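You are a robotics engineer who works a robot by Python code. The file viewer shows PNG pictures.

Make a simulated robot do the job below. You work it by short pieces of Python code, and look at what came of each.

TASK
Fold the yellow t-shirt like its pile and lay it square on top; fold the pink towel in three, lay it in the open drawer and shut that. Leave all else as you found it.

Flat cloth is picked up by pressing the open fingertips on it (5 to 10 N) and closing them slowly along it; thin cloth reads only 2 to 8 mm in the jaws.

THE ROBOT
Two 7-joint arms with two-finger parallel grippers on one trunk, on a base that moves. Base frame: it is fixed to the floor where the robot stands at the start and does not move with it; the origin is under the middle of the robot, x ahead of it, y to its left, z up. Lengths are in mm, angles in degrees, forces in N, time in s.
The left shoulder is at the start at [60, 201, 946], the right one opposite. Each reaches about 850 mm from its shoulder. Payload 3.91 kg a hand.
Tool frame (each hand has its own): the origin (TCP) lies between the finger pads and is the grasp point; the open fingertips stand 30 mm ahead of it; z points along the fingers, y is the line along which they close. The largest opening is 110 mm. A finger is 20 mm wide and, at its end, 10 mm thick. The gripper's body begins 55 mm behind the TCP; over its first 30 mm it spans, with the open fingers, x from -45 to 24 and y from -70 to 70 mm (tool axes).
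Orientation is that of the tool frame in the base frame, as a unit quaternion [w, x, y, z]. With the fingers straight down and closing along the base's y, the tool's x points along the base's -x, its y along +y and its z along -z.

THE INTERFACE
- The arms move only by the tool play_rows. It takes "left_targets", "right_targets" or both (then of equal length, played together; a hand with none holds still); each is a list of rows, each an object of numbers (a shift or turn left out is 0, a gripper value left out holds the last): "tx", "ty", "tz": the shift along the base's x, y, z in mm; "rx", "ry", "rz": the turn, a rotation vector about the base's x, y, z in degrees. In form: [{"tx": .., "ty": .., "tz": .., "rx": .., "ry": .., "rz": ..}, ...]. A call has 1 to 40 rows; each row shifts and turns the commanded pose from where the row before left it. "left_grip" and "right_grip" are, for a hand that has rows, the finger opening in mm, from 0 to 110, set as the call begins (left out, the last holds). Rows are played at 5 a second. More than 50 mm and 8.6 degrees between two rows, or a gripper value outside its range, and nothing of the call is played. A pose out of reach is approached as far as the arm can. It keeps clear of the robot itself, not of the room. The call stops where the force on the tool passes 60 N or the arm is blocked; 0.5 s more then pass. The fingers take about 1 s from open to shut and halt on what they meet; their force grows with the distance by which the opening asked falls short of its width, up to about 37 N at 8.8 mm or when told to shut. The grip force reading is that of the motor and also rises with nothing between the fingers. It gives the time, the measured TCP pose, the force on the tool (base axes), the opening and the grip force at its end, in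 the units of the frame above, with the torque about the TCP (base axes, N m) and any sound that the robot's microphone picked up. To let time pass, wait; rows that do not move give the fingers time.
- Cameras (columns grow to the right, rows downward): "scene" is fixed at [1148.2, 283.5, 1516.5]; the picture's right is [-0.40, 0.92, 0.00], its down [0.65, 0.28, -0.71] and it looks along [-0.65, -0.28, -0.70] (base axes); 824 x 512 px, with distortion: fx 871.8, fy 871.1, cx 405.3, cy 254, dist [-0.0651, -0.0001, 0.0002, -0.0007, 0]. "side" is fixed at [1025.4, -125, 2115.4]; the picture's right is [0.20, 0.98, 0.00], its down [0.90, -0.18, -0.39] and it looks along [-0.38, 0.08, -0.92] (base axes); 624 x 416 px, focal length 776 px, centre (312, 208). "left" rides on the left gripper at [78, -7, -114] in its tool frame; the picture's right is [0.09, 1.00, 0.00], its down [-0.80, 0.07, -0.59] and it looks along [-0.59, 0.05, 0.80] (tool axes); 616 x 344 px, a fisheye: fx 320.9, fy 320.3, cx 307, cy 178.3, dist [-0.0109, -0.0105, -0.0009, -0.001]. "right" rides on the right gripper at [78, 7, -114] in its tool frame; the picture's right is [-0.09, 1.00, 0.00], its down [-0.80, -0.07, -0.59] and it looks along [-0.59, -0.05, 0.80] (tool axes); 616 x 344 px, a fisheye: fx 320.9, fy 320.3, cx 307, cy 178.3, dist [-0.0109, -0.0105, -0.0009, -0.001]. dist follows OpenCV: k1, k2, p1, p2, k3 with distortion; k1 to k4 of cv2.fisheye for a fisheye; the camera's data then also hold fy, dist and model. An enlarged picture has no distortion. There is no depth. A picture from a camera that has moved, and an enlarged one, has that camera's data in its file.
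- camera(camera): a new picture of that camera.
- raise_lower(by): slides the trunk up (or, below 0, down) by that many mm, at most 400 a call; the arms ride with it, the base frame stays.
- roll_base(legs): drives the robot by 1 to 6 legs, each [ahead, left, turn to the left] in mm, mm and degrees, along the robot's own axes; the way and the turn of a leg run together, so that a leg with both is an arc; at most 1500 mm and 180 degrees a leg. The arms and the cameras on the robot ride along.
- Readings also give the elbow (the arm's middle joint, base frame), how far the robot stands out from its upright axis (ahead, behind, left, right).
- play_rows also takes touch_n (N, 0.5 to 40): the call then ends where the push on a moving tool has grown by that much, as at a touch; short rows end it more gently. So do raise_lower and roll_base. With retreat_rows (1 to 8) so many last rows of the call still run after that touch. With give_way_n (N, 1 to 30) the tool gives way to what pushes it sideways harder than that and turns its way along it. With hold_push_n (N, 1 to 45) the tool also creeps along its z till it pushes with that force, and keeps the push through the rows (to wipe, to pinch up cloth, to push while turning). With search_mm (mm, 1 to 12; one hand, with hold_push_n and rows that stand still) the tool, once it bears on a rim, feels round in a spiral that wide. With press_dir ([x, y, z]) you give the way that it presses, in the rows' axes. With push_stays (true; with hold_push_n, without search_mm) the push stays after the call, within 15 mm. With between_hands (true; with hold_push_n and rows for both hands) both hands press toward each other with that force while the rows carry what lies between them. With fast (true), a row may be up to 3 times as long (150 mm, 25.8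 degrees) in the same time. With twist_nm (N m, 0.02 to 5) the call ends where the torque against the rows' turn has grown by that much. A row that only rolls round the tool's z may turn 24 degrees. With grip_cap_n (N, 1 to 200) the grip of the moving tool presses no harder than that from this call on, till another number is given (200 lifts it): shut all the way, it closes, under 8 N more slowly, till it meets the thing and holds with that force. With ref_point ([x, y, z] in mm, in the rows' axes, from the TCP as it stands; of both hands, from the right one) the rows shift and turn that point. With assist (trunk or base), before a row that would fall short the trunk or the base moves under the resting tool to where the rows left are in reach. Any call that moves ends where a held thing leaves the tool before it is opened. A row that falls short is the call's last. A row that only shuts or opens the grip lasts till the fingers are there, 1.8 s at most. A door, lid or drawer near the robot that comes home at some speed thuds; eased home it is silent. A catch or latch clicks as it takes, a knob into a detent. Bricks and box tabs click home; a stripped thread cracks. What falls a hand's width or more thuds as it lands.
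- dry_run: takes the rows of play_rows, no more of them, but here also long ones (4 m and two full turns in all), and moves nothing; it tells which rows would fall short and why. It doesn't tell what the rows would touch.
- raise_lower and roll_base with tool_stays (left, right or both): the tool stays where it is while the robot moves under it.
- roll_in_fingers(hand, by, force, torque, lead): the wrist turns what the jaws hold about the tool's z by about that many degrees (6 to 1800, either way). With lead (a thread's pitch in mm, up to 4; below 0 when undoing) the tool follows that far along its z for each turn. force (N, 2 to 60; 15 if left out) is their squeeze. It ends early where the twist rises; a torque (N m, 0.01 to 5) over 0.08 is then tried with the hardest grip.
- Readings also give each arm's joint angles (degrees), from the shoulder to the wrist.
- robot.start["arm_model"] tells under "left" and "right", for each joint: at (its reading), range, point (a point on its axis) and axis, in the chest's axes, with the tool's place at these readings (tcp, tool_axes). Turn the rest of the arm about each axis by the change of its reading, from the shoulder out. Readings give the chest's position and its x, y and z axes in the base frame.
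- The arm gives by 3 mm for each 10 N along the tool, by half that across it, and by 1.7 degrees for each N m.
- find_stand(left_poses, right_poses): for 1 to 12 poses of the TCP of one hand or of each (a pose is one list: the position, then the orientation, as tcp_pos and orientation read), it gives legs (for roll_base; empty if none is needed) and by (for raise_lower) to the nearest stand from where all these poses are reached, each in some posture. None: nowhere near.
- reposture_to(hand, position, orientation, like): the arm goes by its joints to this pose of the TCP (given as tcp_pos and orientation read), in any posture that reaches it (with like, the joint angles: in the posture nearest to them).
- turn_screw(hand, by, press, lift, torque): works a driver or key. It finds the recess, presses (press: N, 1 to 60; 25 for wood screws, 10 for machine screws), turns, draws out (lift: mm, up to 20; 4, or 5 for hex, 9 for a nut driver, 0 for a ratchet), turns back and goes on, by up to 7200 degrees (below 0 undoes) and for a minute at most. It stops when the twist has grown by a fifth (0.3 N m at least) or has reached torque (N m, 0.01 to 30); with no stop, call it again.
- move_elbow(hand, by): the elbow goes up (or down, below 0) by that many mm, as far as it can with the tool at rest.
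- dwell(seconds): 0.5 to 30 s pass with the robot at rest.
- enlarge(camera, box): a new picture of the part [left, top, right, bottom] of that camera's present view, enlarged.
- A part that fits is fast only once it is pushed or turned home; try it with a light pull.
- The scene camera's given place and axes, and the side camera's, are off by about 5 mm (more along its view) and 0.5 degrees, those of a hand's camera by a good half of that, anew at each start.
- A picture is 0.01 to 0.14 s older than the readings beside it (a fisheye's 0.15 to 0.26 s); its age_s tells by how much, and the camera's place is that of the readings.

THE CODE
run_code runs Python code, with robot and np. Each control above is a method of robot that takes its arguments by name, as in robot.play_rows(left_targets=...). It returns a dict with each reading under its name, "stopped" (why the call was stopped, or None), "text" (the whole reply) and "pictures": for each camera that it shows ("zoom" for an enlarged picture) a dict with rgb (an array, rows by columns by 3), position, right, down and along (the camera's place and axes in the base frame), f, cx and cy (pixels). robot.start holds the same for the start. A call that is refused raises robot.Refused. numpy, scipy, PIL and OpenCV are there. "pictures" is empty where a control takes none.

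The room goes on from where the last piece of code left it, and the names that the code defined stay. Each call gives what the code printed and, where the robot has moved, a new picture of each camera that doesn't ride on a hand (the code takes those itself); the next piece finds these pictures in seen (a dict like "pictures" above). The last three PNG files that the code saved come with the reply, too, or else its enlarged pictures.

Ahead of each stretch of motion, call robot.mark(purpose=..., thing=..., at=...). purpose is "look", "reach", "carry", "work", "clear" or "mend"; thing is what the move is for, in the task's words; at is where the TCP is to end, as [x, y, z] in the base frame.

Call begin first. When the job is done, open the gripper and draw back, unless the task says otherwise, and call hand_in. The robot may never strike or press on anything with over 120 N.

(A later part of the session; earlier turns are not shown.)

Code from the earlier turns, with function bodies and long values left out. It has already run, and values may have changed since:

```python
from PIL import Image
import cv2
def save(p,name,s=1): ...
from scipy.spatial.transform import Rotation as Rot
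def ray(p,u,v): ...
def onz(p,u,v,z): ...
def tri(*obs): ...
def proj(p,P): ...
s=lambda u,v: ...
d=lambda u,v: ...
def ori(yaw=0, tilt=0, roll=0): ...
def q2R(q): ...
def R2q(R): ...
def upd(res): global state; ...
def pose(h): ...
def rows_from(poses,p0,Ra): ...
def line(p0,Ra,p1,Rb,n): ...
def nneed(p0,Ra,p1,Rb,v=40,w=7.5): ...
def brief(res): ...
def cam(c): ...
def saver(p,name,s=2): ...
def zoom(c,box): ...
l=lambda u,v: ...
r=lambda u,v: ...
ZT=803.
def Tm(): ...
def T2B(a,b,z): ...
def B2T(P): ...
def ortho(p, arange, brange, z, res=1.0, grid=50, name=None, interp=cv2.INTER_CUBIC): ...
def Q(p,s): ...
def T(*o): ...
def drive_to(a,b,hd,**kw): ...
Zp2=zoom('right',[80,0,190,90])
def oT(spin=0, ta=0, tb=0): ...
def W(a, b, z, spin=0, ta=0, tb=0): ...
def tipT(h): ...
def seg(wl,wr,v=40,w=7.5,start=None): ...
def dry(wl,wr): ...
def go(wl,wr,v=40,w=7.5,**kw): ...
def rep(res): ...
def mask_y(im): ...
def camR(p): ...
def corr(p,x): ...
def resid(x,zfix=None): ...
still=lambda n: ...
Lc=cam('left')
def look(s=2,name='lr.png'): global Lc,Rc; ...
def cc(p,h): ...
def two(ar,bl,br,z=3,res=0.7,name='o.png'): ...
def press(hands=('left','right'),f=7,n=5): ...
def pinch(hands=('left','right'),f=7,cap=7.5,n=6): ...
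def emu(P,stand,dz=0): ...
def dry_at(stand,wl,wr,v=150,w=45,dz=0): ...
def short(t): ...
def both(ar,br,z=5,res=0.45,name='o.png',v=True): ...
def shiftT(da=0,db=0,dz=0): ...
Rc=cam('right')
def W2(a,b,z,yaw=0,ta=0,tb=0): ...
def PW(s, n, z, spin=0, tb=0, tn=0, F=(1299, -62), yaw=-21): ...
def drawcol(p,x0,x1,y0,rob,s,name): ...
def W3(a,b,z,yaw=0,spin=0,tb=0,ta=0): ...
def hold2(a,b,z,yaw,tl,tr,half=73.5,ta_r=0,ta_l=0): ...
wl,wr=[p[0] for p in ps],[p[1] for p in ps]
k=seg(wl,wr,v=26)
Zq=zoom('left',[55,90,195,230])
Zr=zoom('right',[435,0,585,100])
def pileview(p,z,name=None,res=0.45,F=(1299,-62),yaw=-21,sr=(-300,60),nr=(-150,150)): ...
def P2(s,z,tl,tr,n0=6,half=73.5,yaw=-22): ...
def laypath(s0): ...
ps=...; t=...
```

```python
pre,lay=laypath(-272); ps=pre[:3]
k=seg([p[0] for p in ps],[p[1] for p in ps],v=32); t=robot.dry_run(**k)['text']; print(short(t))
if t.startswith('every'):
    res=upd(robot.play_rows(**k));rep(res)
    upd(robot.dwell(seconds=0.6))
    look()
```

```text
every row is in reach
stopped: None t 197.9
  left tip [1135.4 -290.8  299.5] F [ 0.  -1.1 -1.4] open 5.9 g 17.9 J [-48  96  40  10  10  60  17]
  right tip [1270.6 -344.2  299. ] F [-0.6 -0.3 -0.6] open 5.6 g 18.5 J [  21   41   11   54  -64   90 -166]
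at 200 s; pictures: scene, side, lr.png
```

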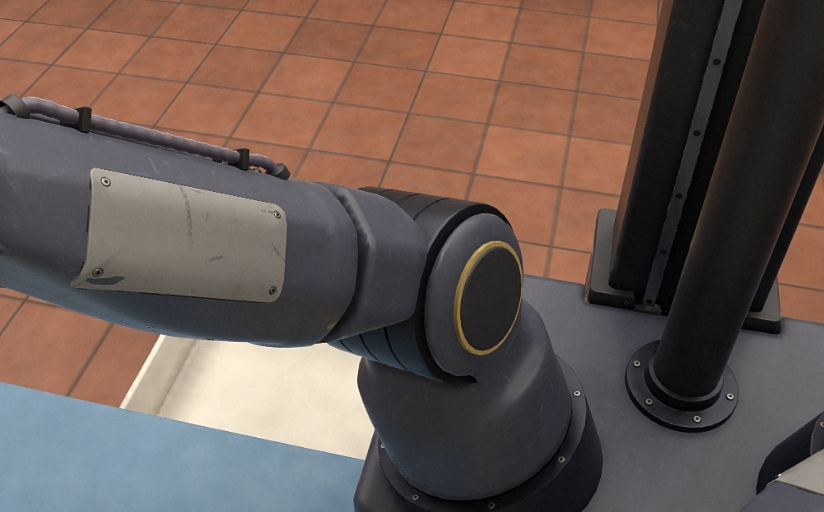

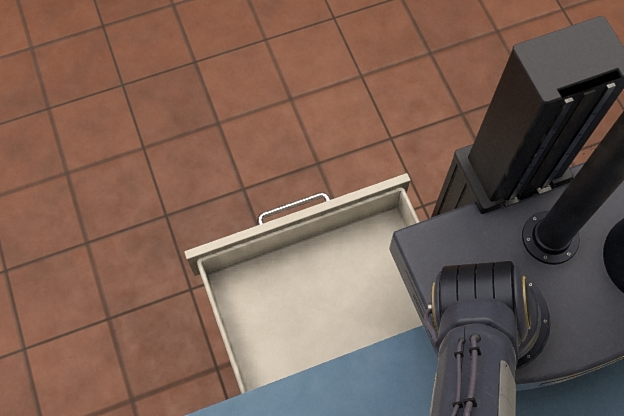

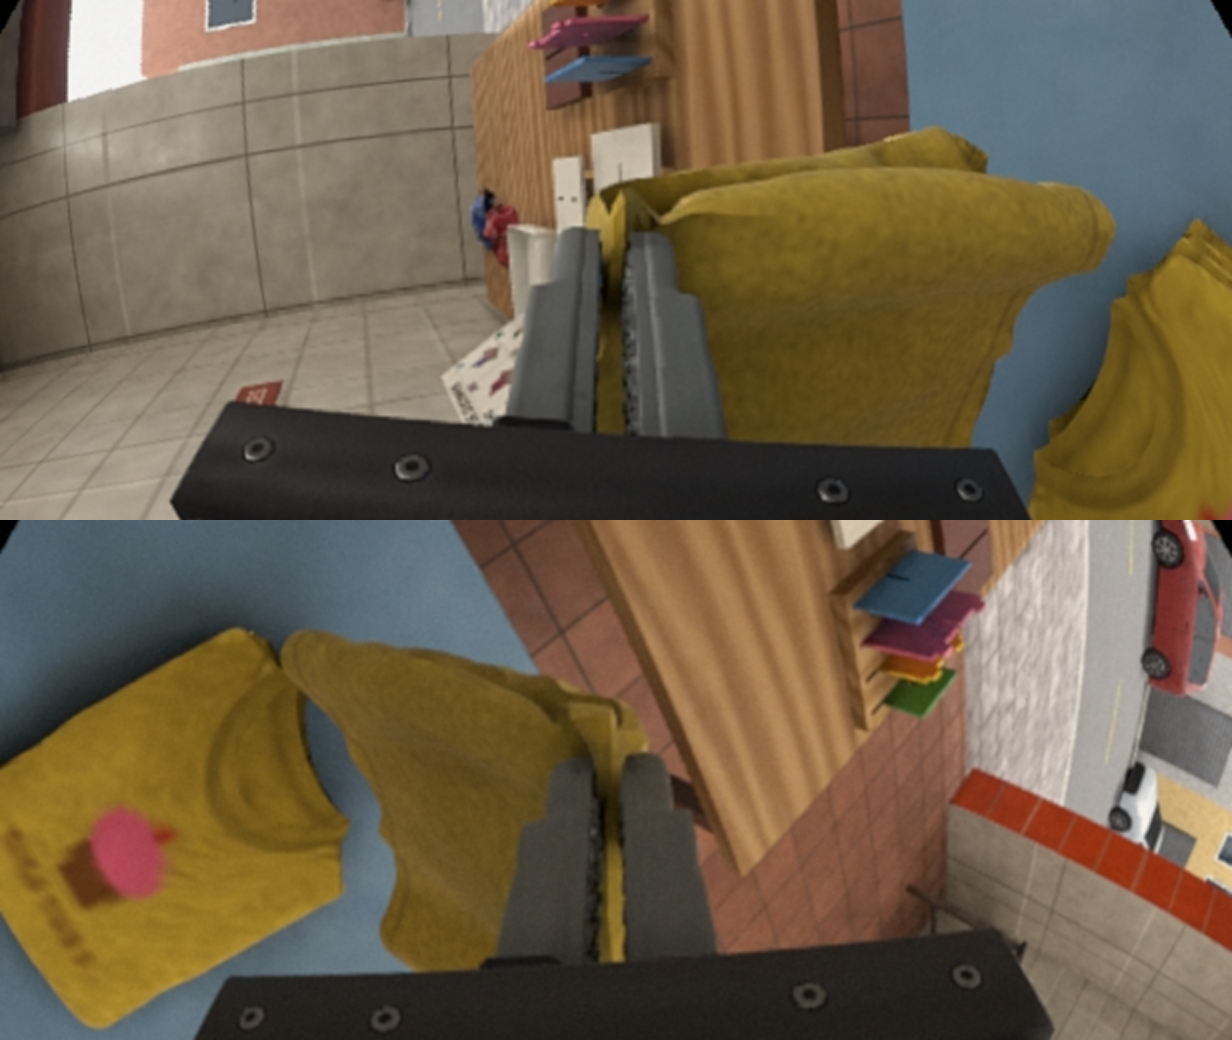

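```python
def toP(X,F=(1299,-62),yaw=-22):
    t=B2T(X); d=Rot.from_euler('z',-yaw,degrees=True).apply([t[0]-F[0],t[1]-F[1],0]); return np.array([d[1],d[0],t[2]-ZT])
Lq,Rq=cc(Lc,'left'),cc(Rc,'right')
x,e=tri((Lq,556,117),(Rq,191,205));print('near hem',toP(x),e)
x,e=tri((Lq,503,176),(Rq,191,158));print('mid hem',toP(x),e)
for p,u,v in ((Rq,142,70),(Lq,493,78),(Lq,470,64)):
    print([toP(onz(p,u,v,ZT+z)) for z in (60,80,100,120)])
```

```text
near hem [-241.   -82.2   89.7] [3.3, 3.3]
mid hem [-257.6  -12.7  107.2] [3.6, 3.6]
[array([-238.1,   89.6,   60. ]), array([-235.5,   93.4,   80. ]), array([-232.8,   97.2,  100. ]), array([-230.2,  101. ,  120. ])]
[array([-340.3,  -75.9,   60. ]), array([-327.2,  -80.5,   80. ]), array([-314.1,  -85.1,  100. ]), array([-300.9,  -89.6,  120. ])]
[array([-376.3,  -77.7,   60. ]), array([-360.7,  -82.2,   80. ]), array([-345.2,  -86.6,  100. ]), array([-329.6,  -91.1,  120. ])]
at 200 s; pictures: none, as the robot has not moved
```

```python
ps=[P2(-272,252,-68,-38),P2(-240,234,-66,-38),P2(-192,207,-64,-38),P2(-125,160,-61,-38)]
ps2=[P2(-65,110,-58,-38),P2(-28,72,-56,-38),P2(-12,56,-55,-38)]
t=robot.dry_run(**seg([p[0] for p in ps+ps2],[p[1] for p in ps+ps2],v=25))['text']; print(short(t))
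if t.startswith('every'):
    res=go([p[0] for p in ps],[p[1] for p in ps],v=26)
    look()
```

```text
every row is in reach
stopped: None t 203.3
  left tip [1188.9 -151.3  160.5] F [ 0.9 -1.3 -0.7] open 5.9 g 18.1 J [-21  88  39  50   6  46   2]
  right tip [1325.9 -206.3  160.9] F [-0.7 -0.4 -0.4] open 5.6 g 18.0 J [  12   58   11   57  -65   88 -144]
at 203 s; pictures: scene, side, lr.png
```

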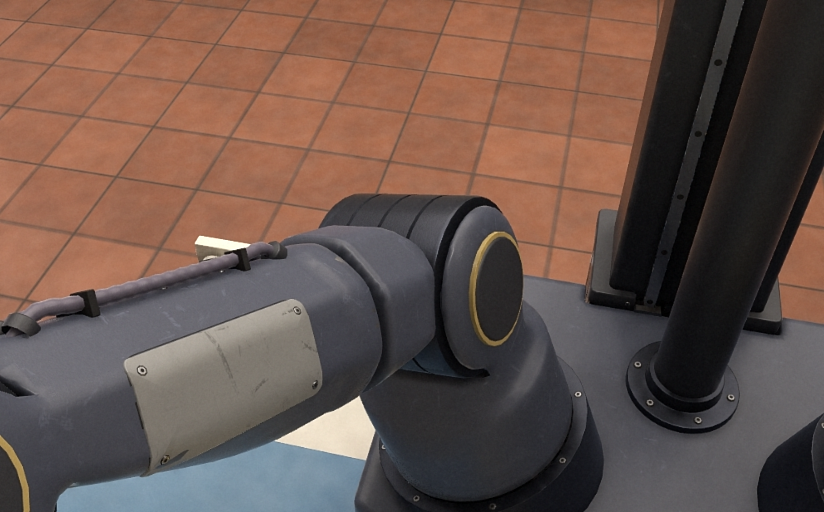

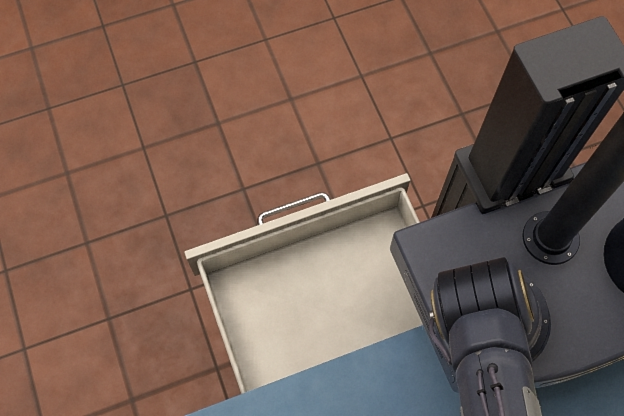

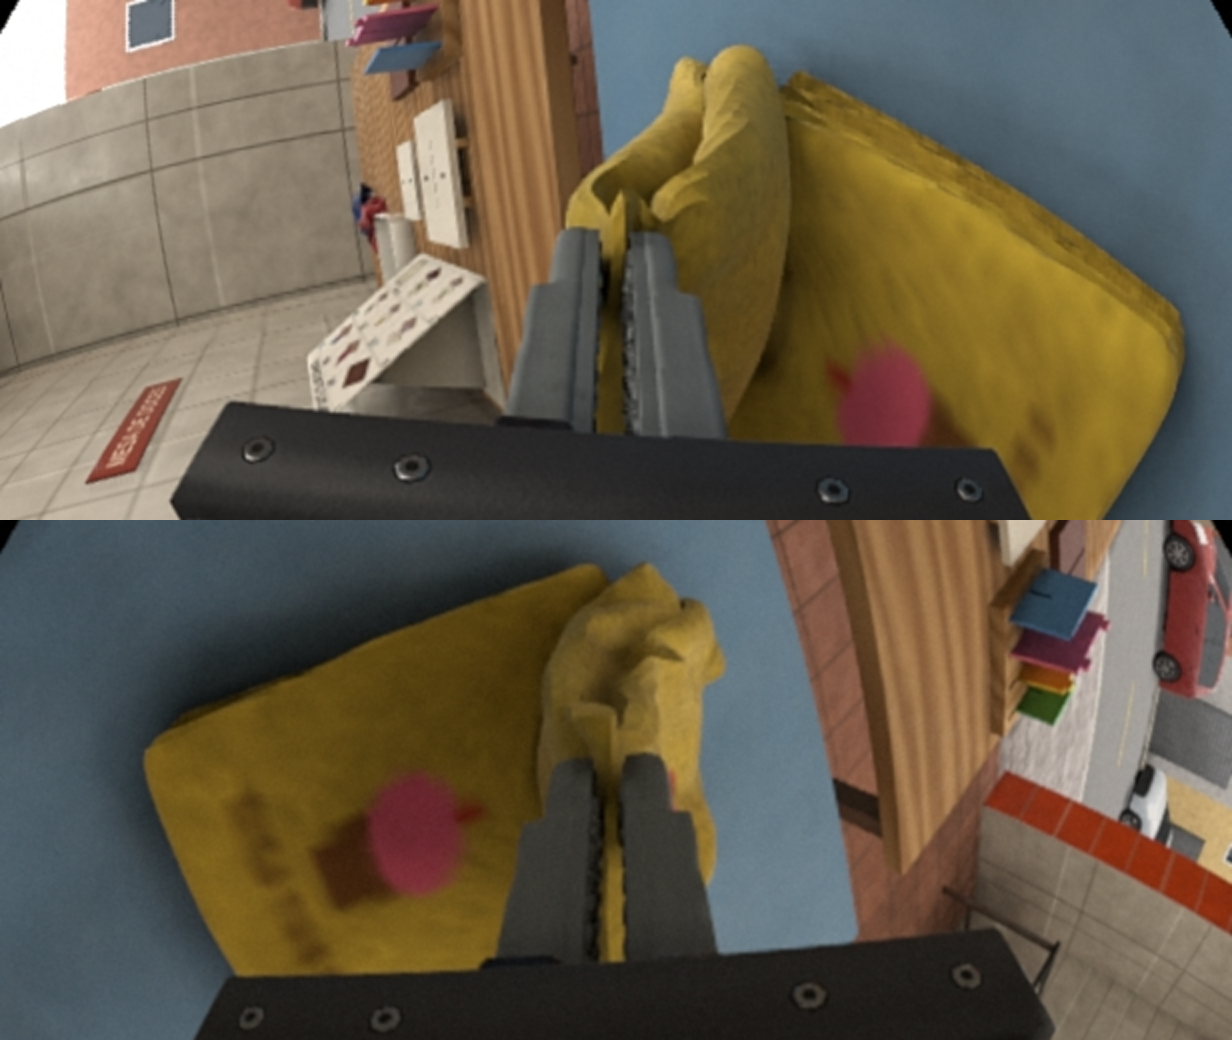

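```python
res=go([p[0] for p in ps2],[p[1] for p in ps2],v=22)
look()
Image.fromarray(np.hstack([pileview(cc(Lc,'left'),50,yaw=-22),pileview(cc(Rc,'right'),50,yaw=-22)])).save('o.png')
```

```text
stopped: None t 205.7
  left tip [1232.3  -47.2   56.1] F [ 0.9 -1.5 -0.2] open 5.9 g 17.5 J [-10  91  34  53   2  48  -7]
  right tip [1367.8 -103.8   56.2] F [-0.8 -0.6  0.4] open 5.6 g 18.2 J [   4   79   10   39  -64   89 -138]
at 207 s; pictures: scene, side, lr.png, o.png
```

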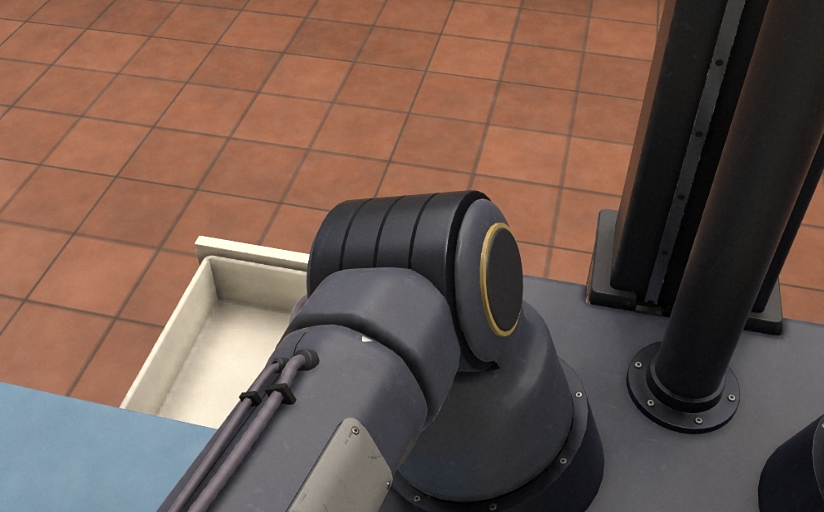

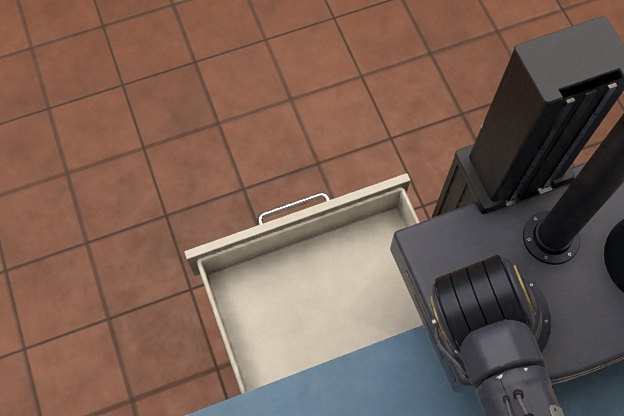

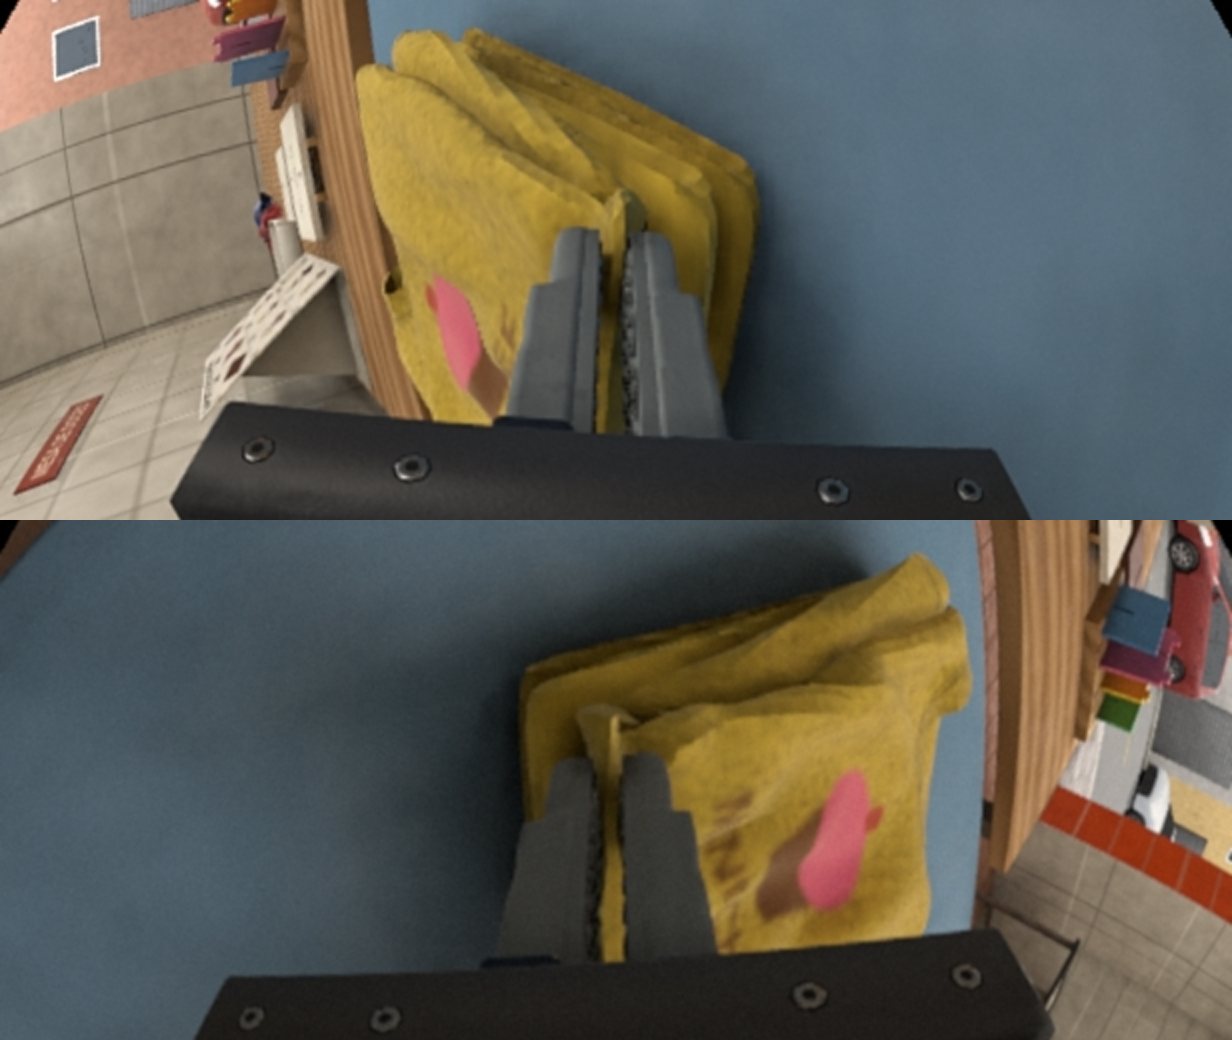

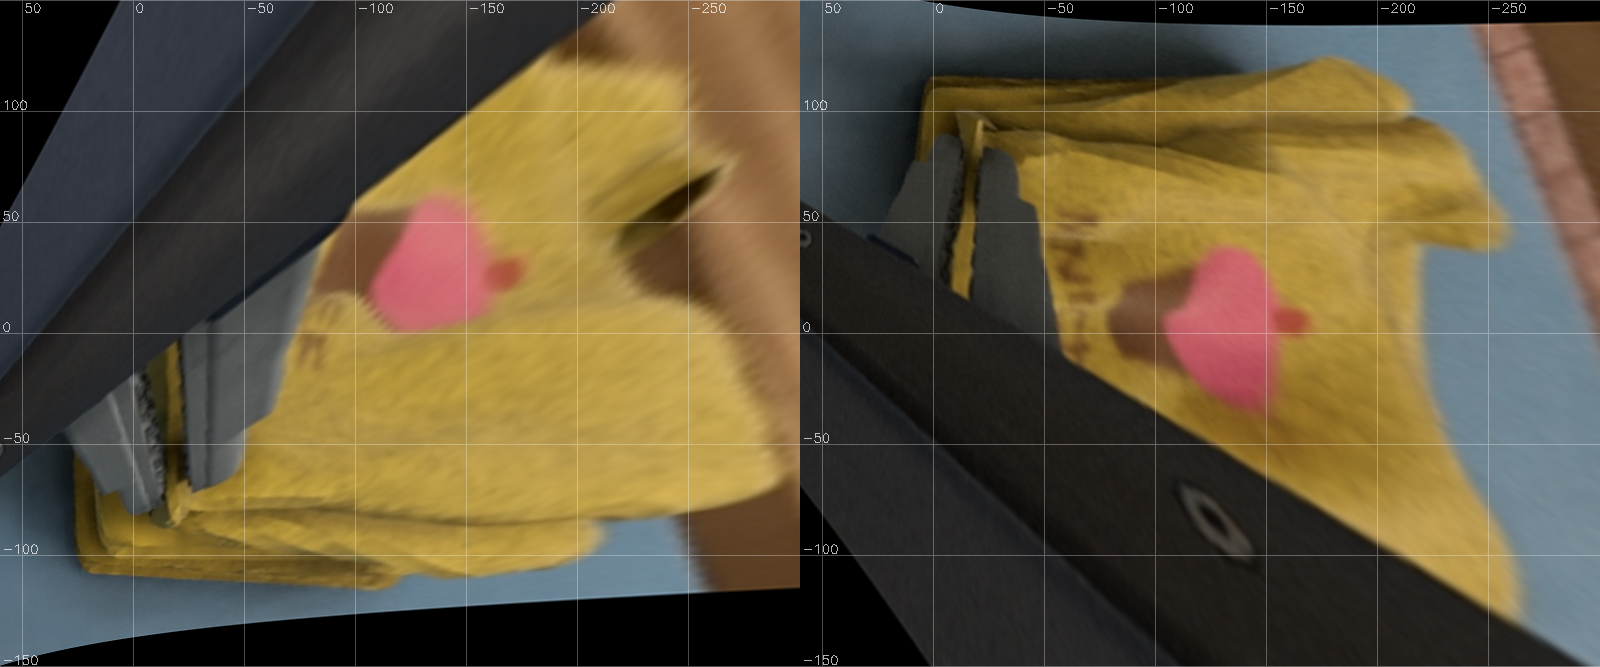

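```python
ps=[P2(2,54,-55,-38)]
ps3=[P2(2,54,-55,-38),P2(2.5,54,-55,-38),P2(3,54,-55,-38),P2(16,60,-54,-37),P2(34,78,-50,-32)]
t=robot.dry_run(**seg([p[0] for p in ps+ps3],[p[1] for p in ps+ps3],v=25))['text']; print(short(t))
if t.startswith('every'):
    res=go([p[0] for p in ps],[p[1] for p in ps],v=8)
    robot.mark(purpose='clear',thing='yellow t-shirt',at=[float(v) for v in PW(-110,70,210,179.9)[0]])
    res=go([p[0] for p in ps3],[p[1] for p in ps3],left_grip=28,right_grip=28,grip_cap_n=200)
    wl=[PW(50,-90,150,-15,-30),PW(40,-130,210,-30,-12)];wr=[PW(10,80,150,160,-20),PW(-110,40,230,125,0)]
    k=seg(wl,wr); t=robot.dry_run(**k)['text']; print(short(t))
```

```text
every row is in reach
stopped: None t 207.4
  left tip [1236.9  -35.1   54.4] F [ 0.5 -1.2 -0.3] open 5.9 g 18.1 J [-8 90 33 54  2 49 -8]
  right tip [1373.4  -89.    54.2] F [-0.7 -0.8  0.7] open 5.6 g 18.3 J [   3   81   10   36  -64   91 -138]
stopped: None t 209.9
  left tip [1249.2   -5.    78.3] F [ 0.2 -1.1 -0.1] open 28.1 g 0.1 J [-8 84 30 58  0 50 -4]
  right tip [1385.6  -61.7   77. ] F [-0.2 -0.6  0.2] open 27.7 g 0.0 J [   2   79   13   34  -60   91 -140]
every row is in reach
at 210 s; pictures: scene, side
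```

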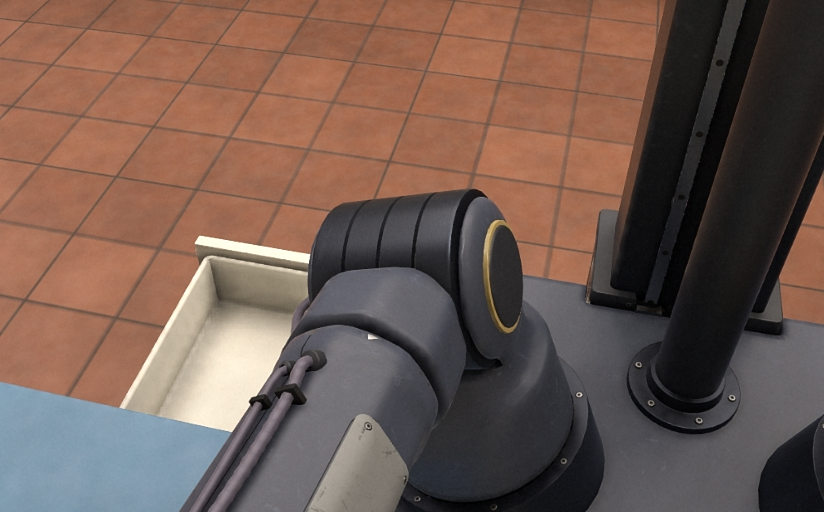

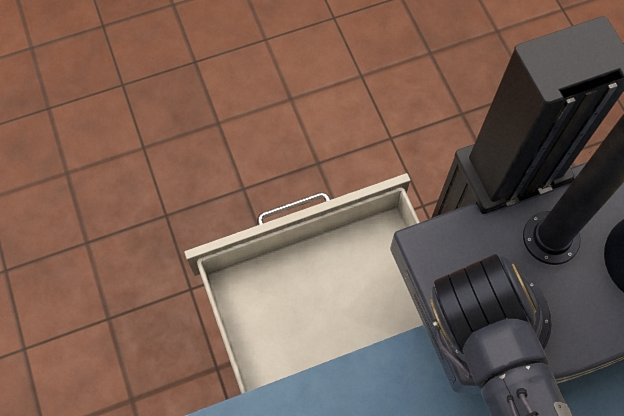

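```python
wl=[PW(50,-90,150,-10,-30),PW(20,-125,220,-25,-12)];wr=[PW(-10,80,160,160,-20),PW(-215,35,235,100,0)]
k=seg(wl,wr); t=robot.dry_run(**k)['text']; print(short(t))
if t.startswith('every'):
    res=upd(robot.play_rows(**k,left_grip=90,right_grip=90));rep(res)
    look()
    Image.fromarray(np.hstack([pileview(cc(Lc,'left'),50,yaw=-22),pileview(cc(Rc,'right'),50,yaw=-22)])).save('o.png')
```

```text
every row is in reach
stopped: None t 213.5
  left tip [1188.4    0.   219.4] F [ 0.7 -0.7  0.3] open 89.4 g 0.0 J [-37  61  15  64 -18  67   9]
  right tip [1254.5 -275.9  234. ] F [ 0.2 -0.2  0. ] open 89.8 g 0.0 J [ 38  34  21  65 -31  76 -94]
at 214 s; pictures: scene, side, lr.png, o.png
```

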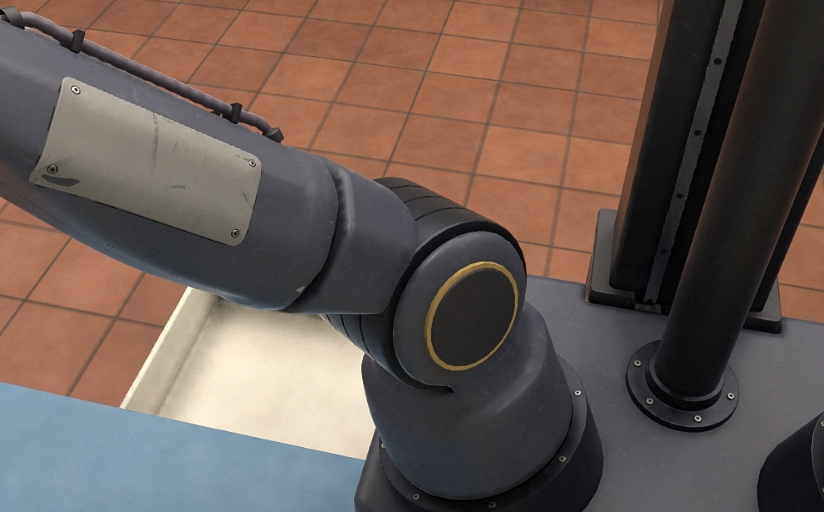

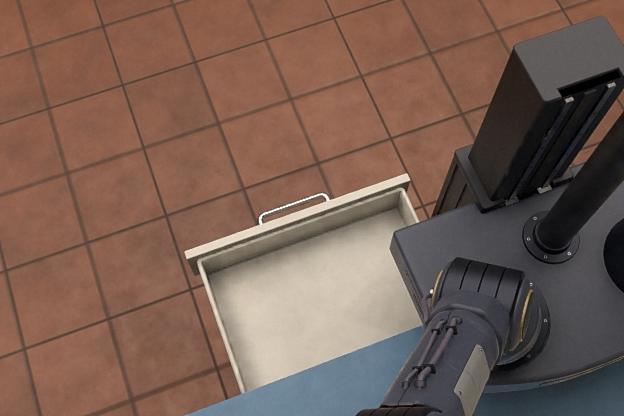

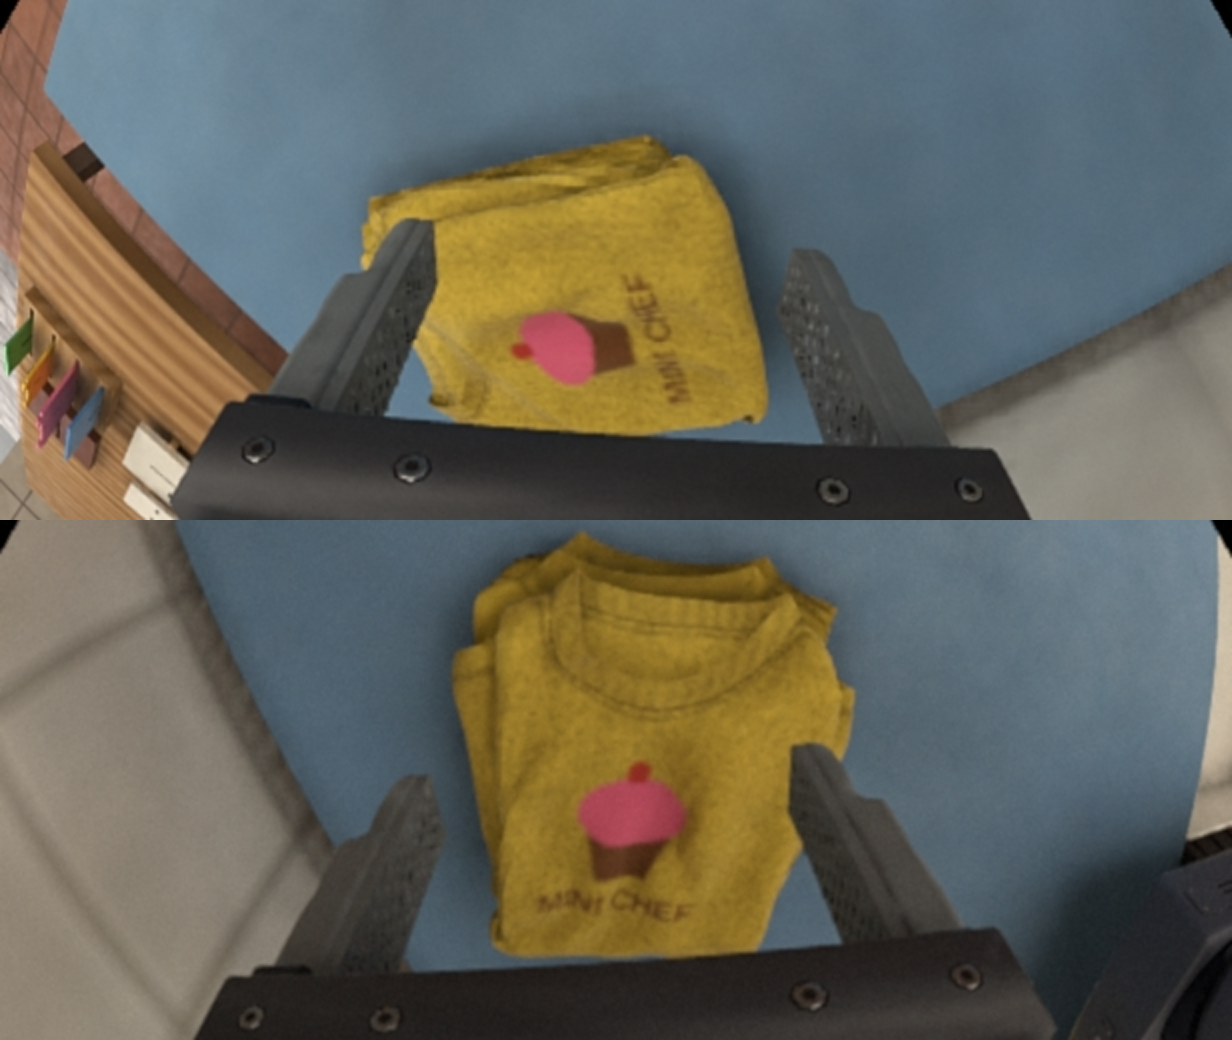

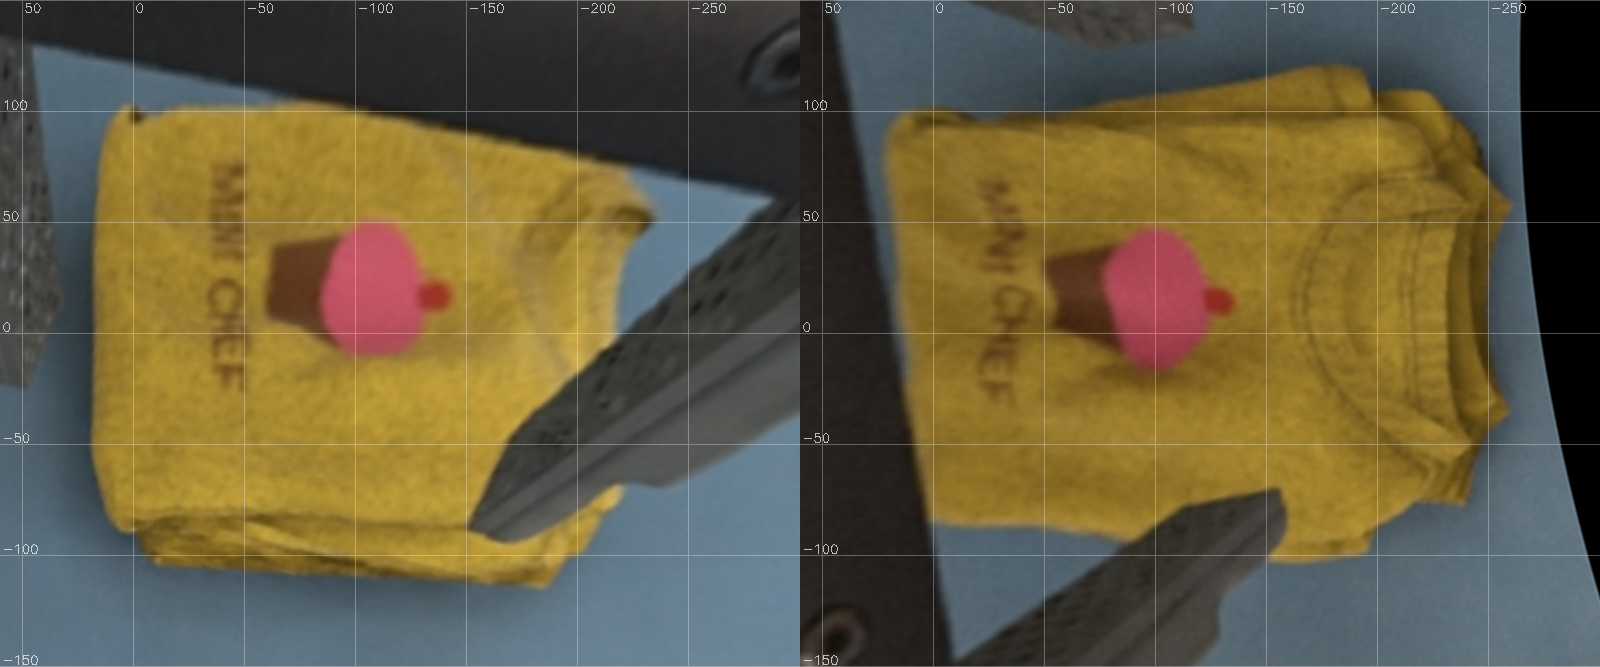

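```python
Za=zoom('right',[215,0,440,225]);Zb=zoom('left',[170,45,395,225])
saver(Za,'z1.png',2);saver(Zb,'z2.png',2)
Lq,Rq=cc(Lc,'left'),cc(Rc,'right')
for nme,(a,b) in dict(cherry=((522,351),(640,772)),cupL=((634,362),(597,876)),cupR=((627,327),(645,877)),M=((682,402),(540,903)),F=((632,278),(693,915)),tipF=((431,402),(578,572)),cornerF=((750,420),(500,942))).items():
    x,e=tri((Lq,a[0]/2,a[1]/2),(Rq,b[0]/2,(b[1]-520)/2));print(nme,toP(x),e)
```

```text
cherry [-131.    14.    55.2] [0.3, 0.3]
cupL [-59.1  32.   58.5] [0.1, 0.1]
cupR [-57.1   4.3  55.9] [2.6, 2.6]
M [-37.   66.2  61.9] [0.0, 0.0]
F [-38.7 -30.8  64.6] [0.2, 0.2]
tipF [-237.7   57.4   44. ] [0.1, 0.1]
cornerF [ 2.  92.4 58.4] [0.5, 0.5]
at 214 s; pictures: z1.png, z2.png
```

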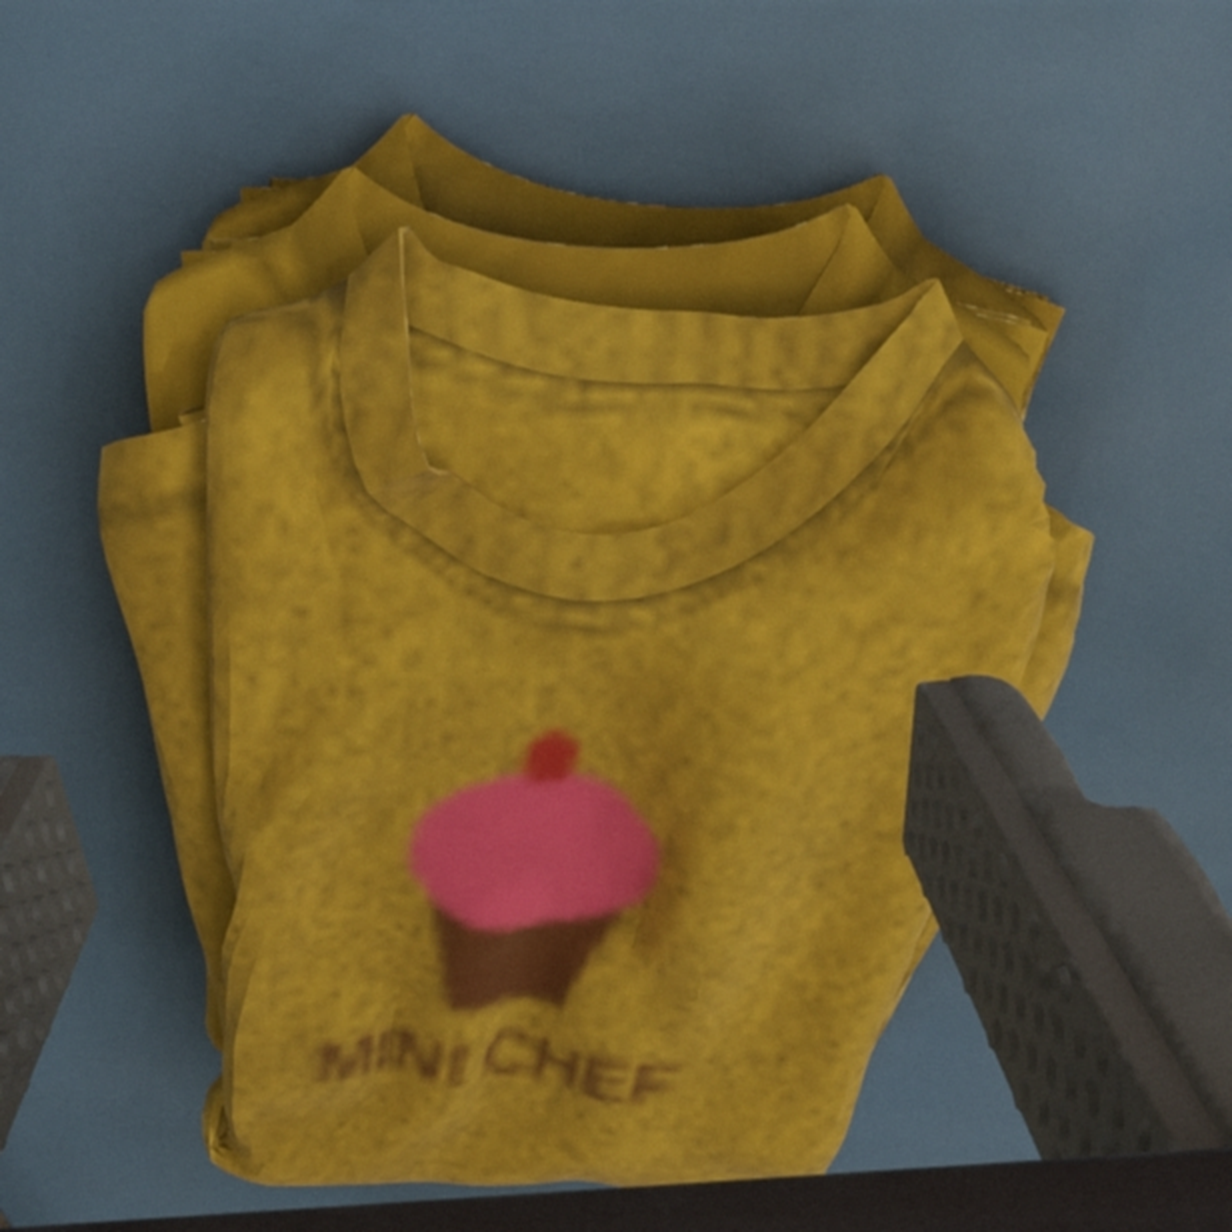

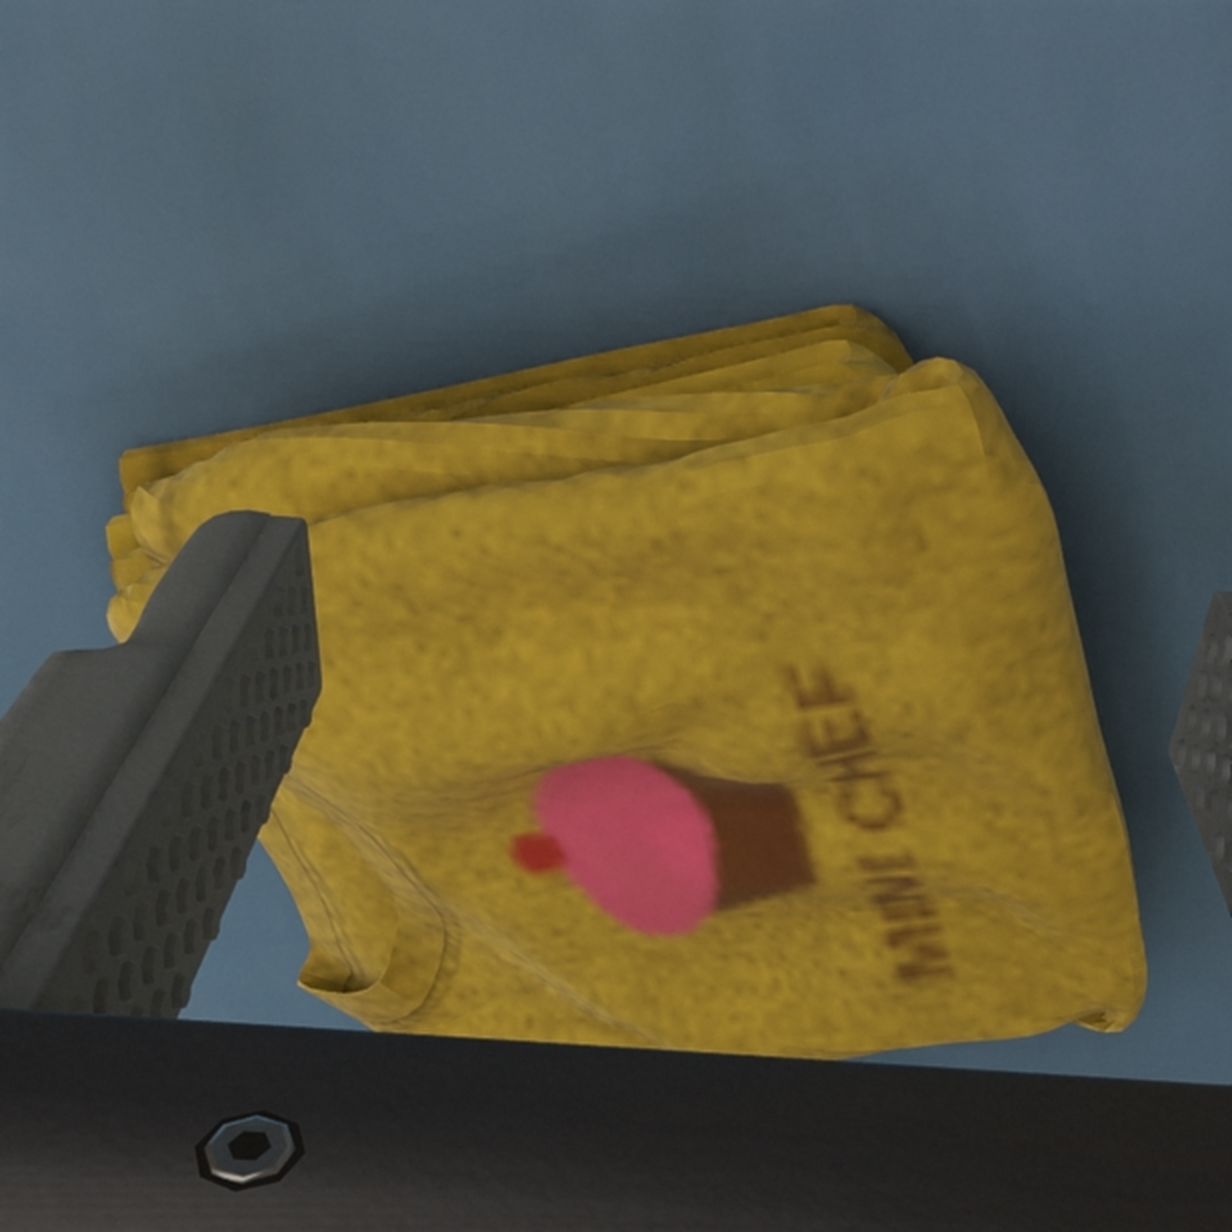

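```python
Q2=lambda s,n,z,spin,tb:PW(s,n,z,spin,tb,yaw=-22)
wl=[Q2(-150,-135,110,0,-25),Q2(-172,-128,34,0,-25)];wr=[Q2(-185,135,120,150,0),Q2(-176,143,34,170,0)]
wl2=[Q2(-172,-108,35,0,-25),Q2(-172,-95,38,0,-25)];wr2=[Q2(-176,122,35,170,0),Q2(-176,108,38,170,0)]
wl3=[Q2(-170,-118,42,0,-25),Q2(-120,-130,130,-5,-20),Q2(20,-125,220,-25,-12)];wr3=[Q2(-176,131,42,170,0),Q2(-190,120,140,140,0),Q2(-215,35,235,100,0)]
t=robot.dry_run(**seg(wl+wl2+wl3,wr+wr2+wr3))['text'];print(short(t))
if t.startswith('every'):
    robot.mark(purpose='work',thing='yellow t-shirt',at=[float(v) for v in wr2[-1][0]])
    res=go(wl,wr,v=35,left_grip=4,right_grip=4)
    look(name='lr0.png')
```

```text
every row is in reach
stopped: None t 216.0
  left tip [1115.1 -173.4   34.4] F [ 0.6 -0.6  0.2] open 4.0 g 0.0 J [-46  94  16  43 -10  48  32]
  right tip [1365.5 -279.2   33.4] F [0.3 0.1 0. ] open 4.6 g 0.0 J [  34   72   25   31  -44   73 -165]
at 216 s; pictures: scene, side, lr0.png
```

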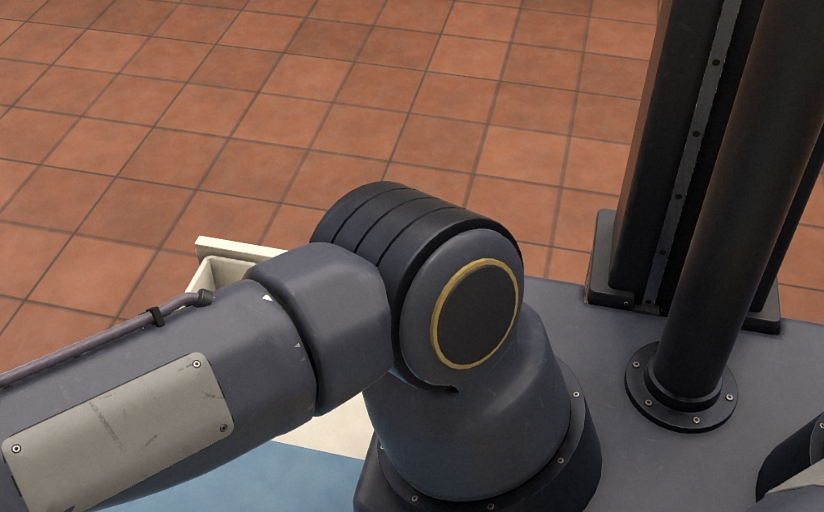

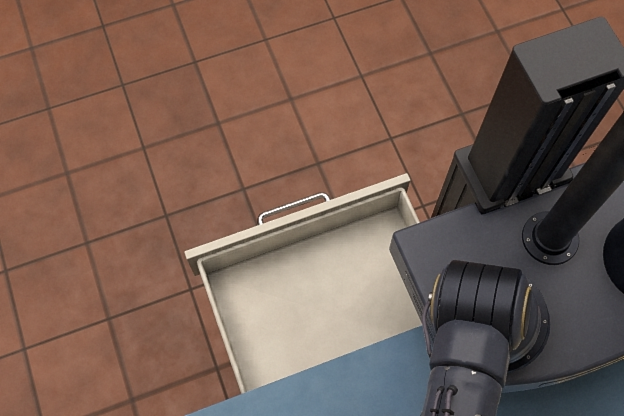

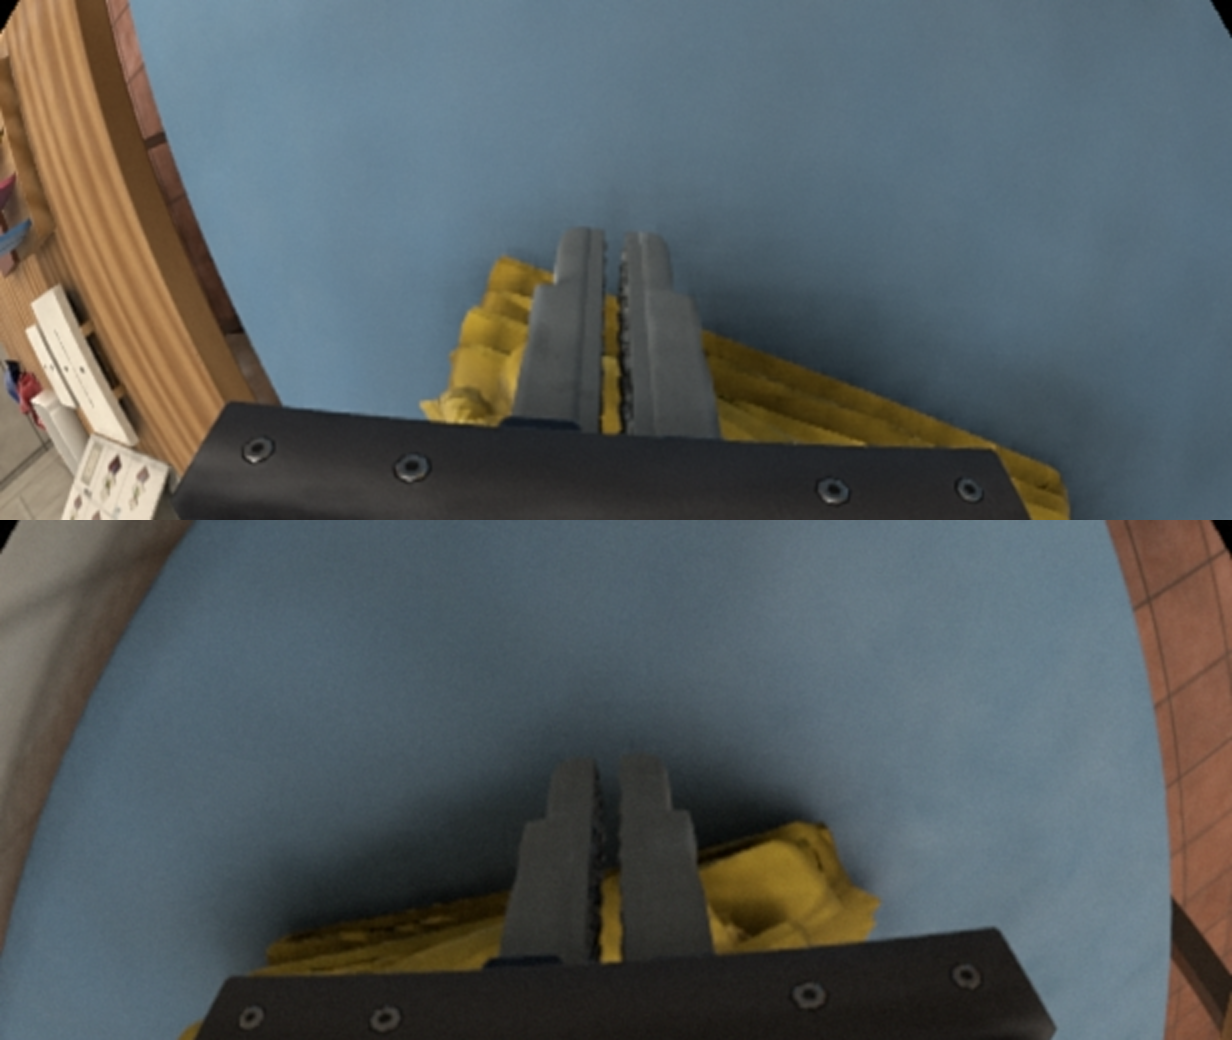

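```python
res=go(wl2,wr2,v=8)
robot.mark(purpose='clear',thing='yellow t-shirt',at=[float(v) for v in wr3[-1][0]])
res=go(wl3[:1],wr3[:1],v=15)
res=go(wl3[1:],wr3[1:],left_grip=90,right_grip=90)
look()
Image.fromarray(np.hstack([pileview(cc(Lc,'left'),48,yaw=-22),pileview(cc(Rc,'right'),48,yaw=-22)])).save('o.png')
saver(zoom('right',[215,0,440,225]),'z1.png',1.6)
```

```text
stopped: None t 218.2
  left tip [1146.8 -185.5   38.6] F [-0.9 -0.1  2.5] open 3.6 g 0.1 J [-47 100  17  28  -9  57  30]
  right tip [1333.7 -264.5   39. ] F [ 0.6 -0.1 -0.1] open 3.6 g 0.0 J [  37   63   24   50  -44   66 -158]
stopped: None t 219.6
  left tip [1126.7 -175.3   41. ] F [ 0.6 -0.8 -0.1] open 4.0 g 0.1 J [-46  94  16  39 -10  51  31]
  right tip [1355.2 -274.6   41.7] F [0.  0.2 0. ] open 3.6 g 0.0 J [  35   68   25   38  -43   71 -162]
stopped: None t 222.1
  left tip [1191.     4.2  221. ] F [ 0.5 -0.3  0.1] open 90.4 g 0.1 J [-36  61  16  63 -18  67   8]
  right tip [1250.2 -274.   235.5] F [0.3 0.  0.1] open 90.1 g 0.1 J [ 38  33  20  66 -30  76 -94]
at 222 s; pictures: scene, side, lr.png, o.png, z1.png
```

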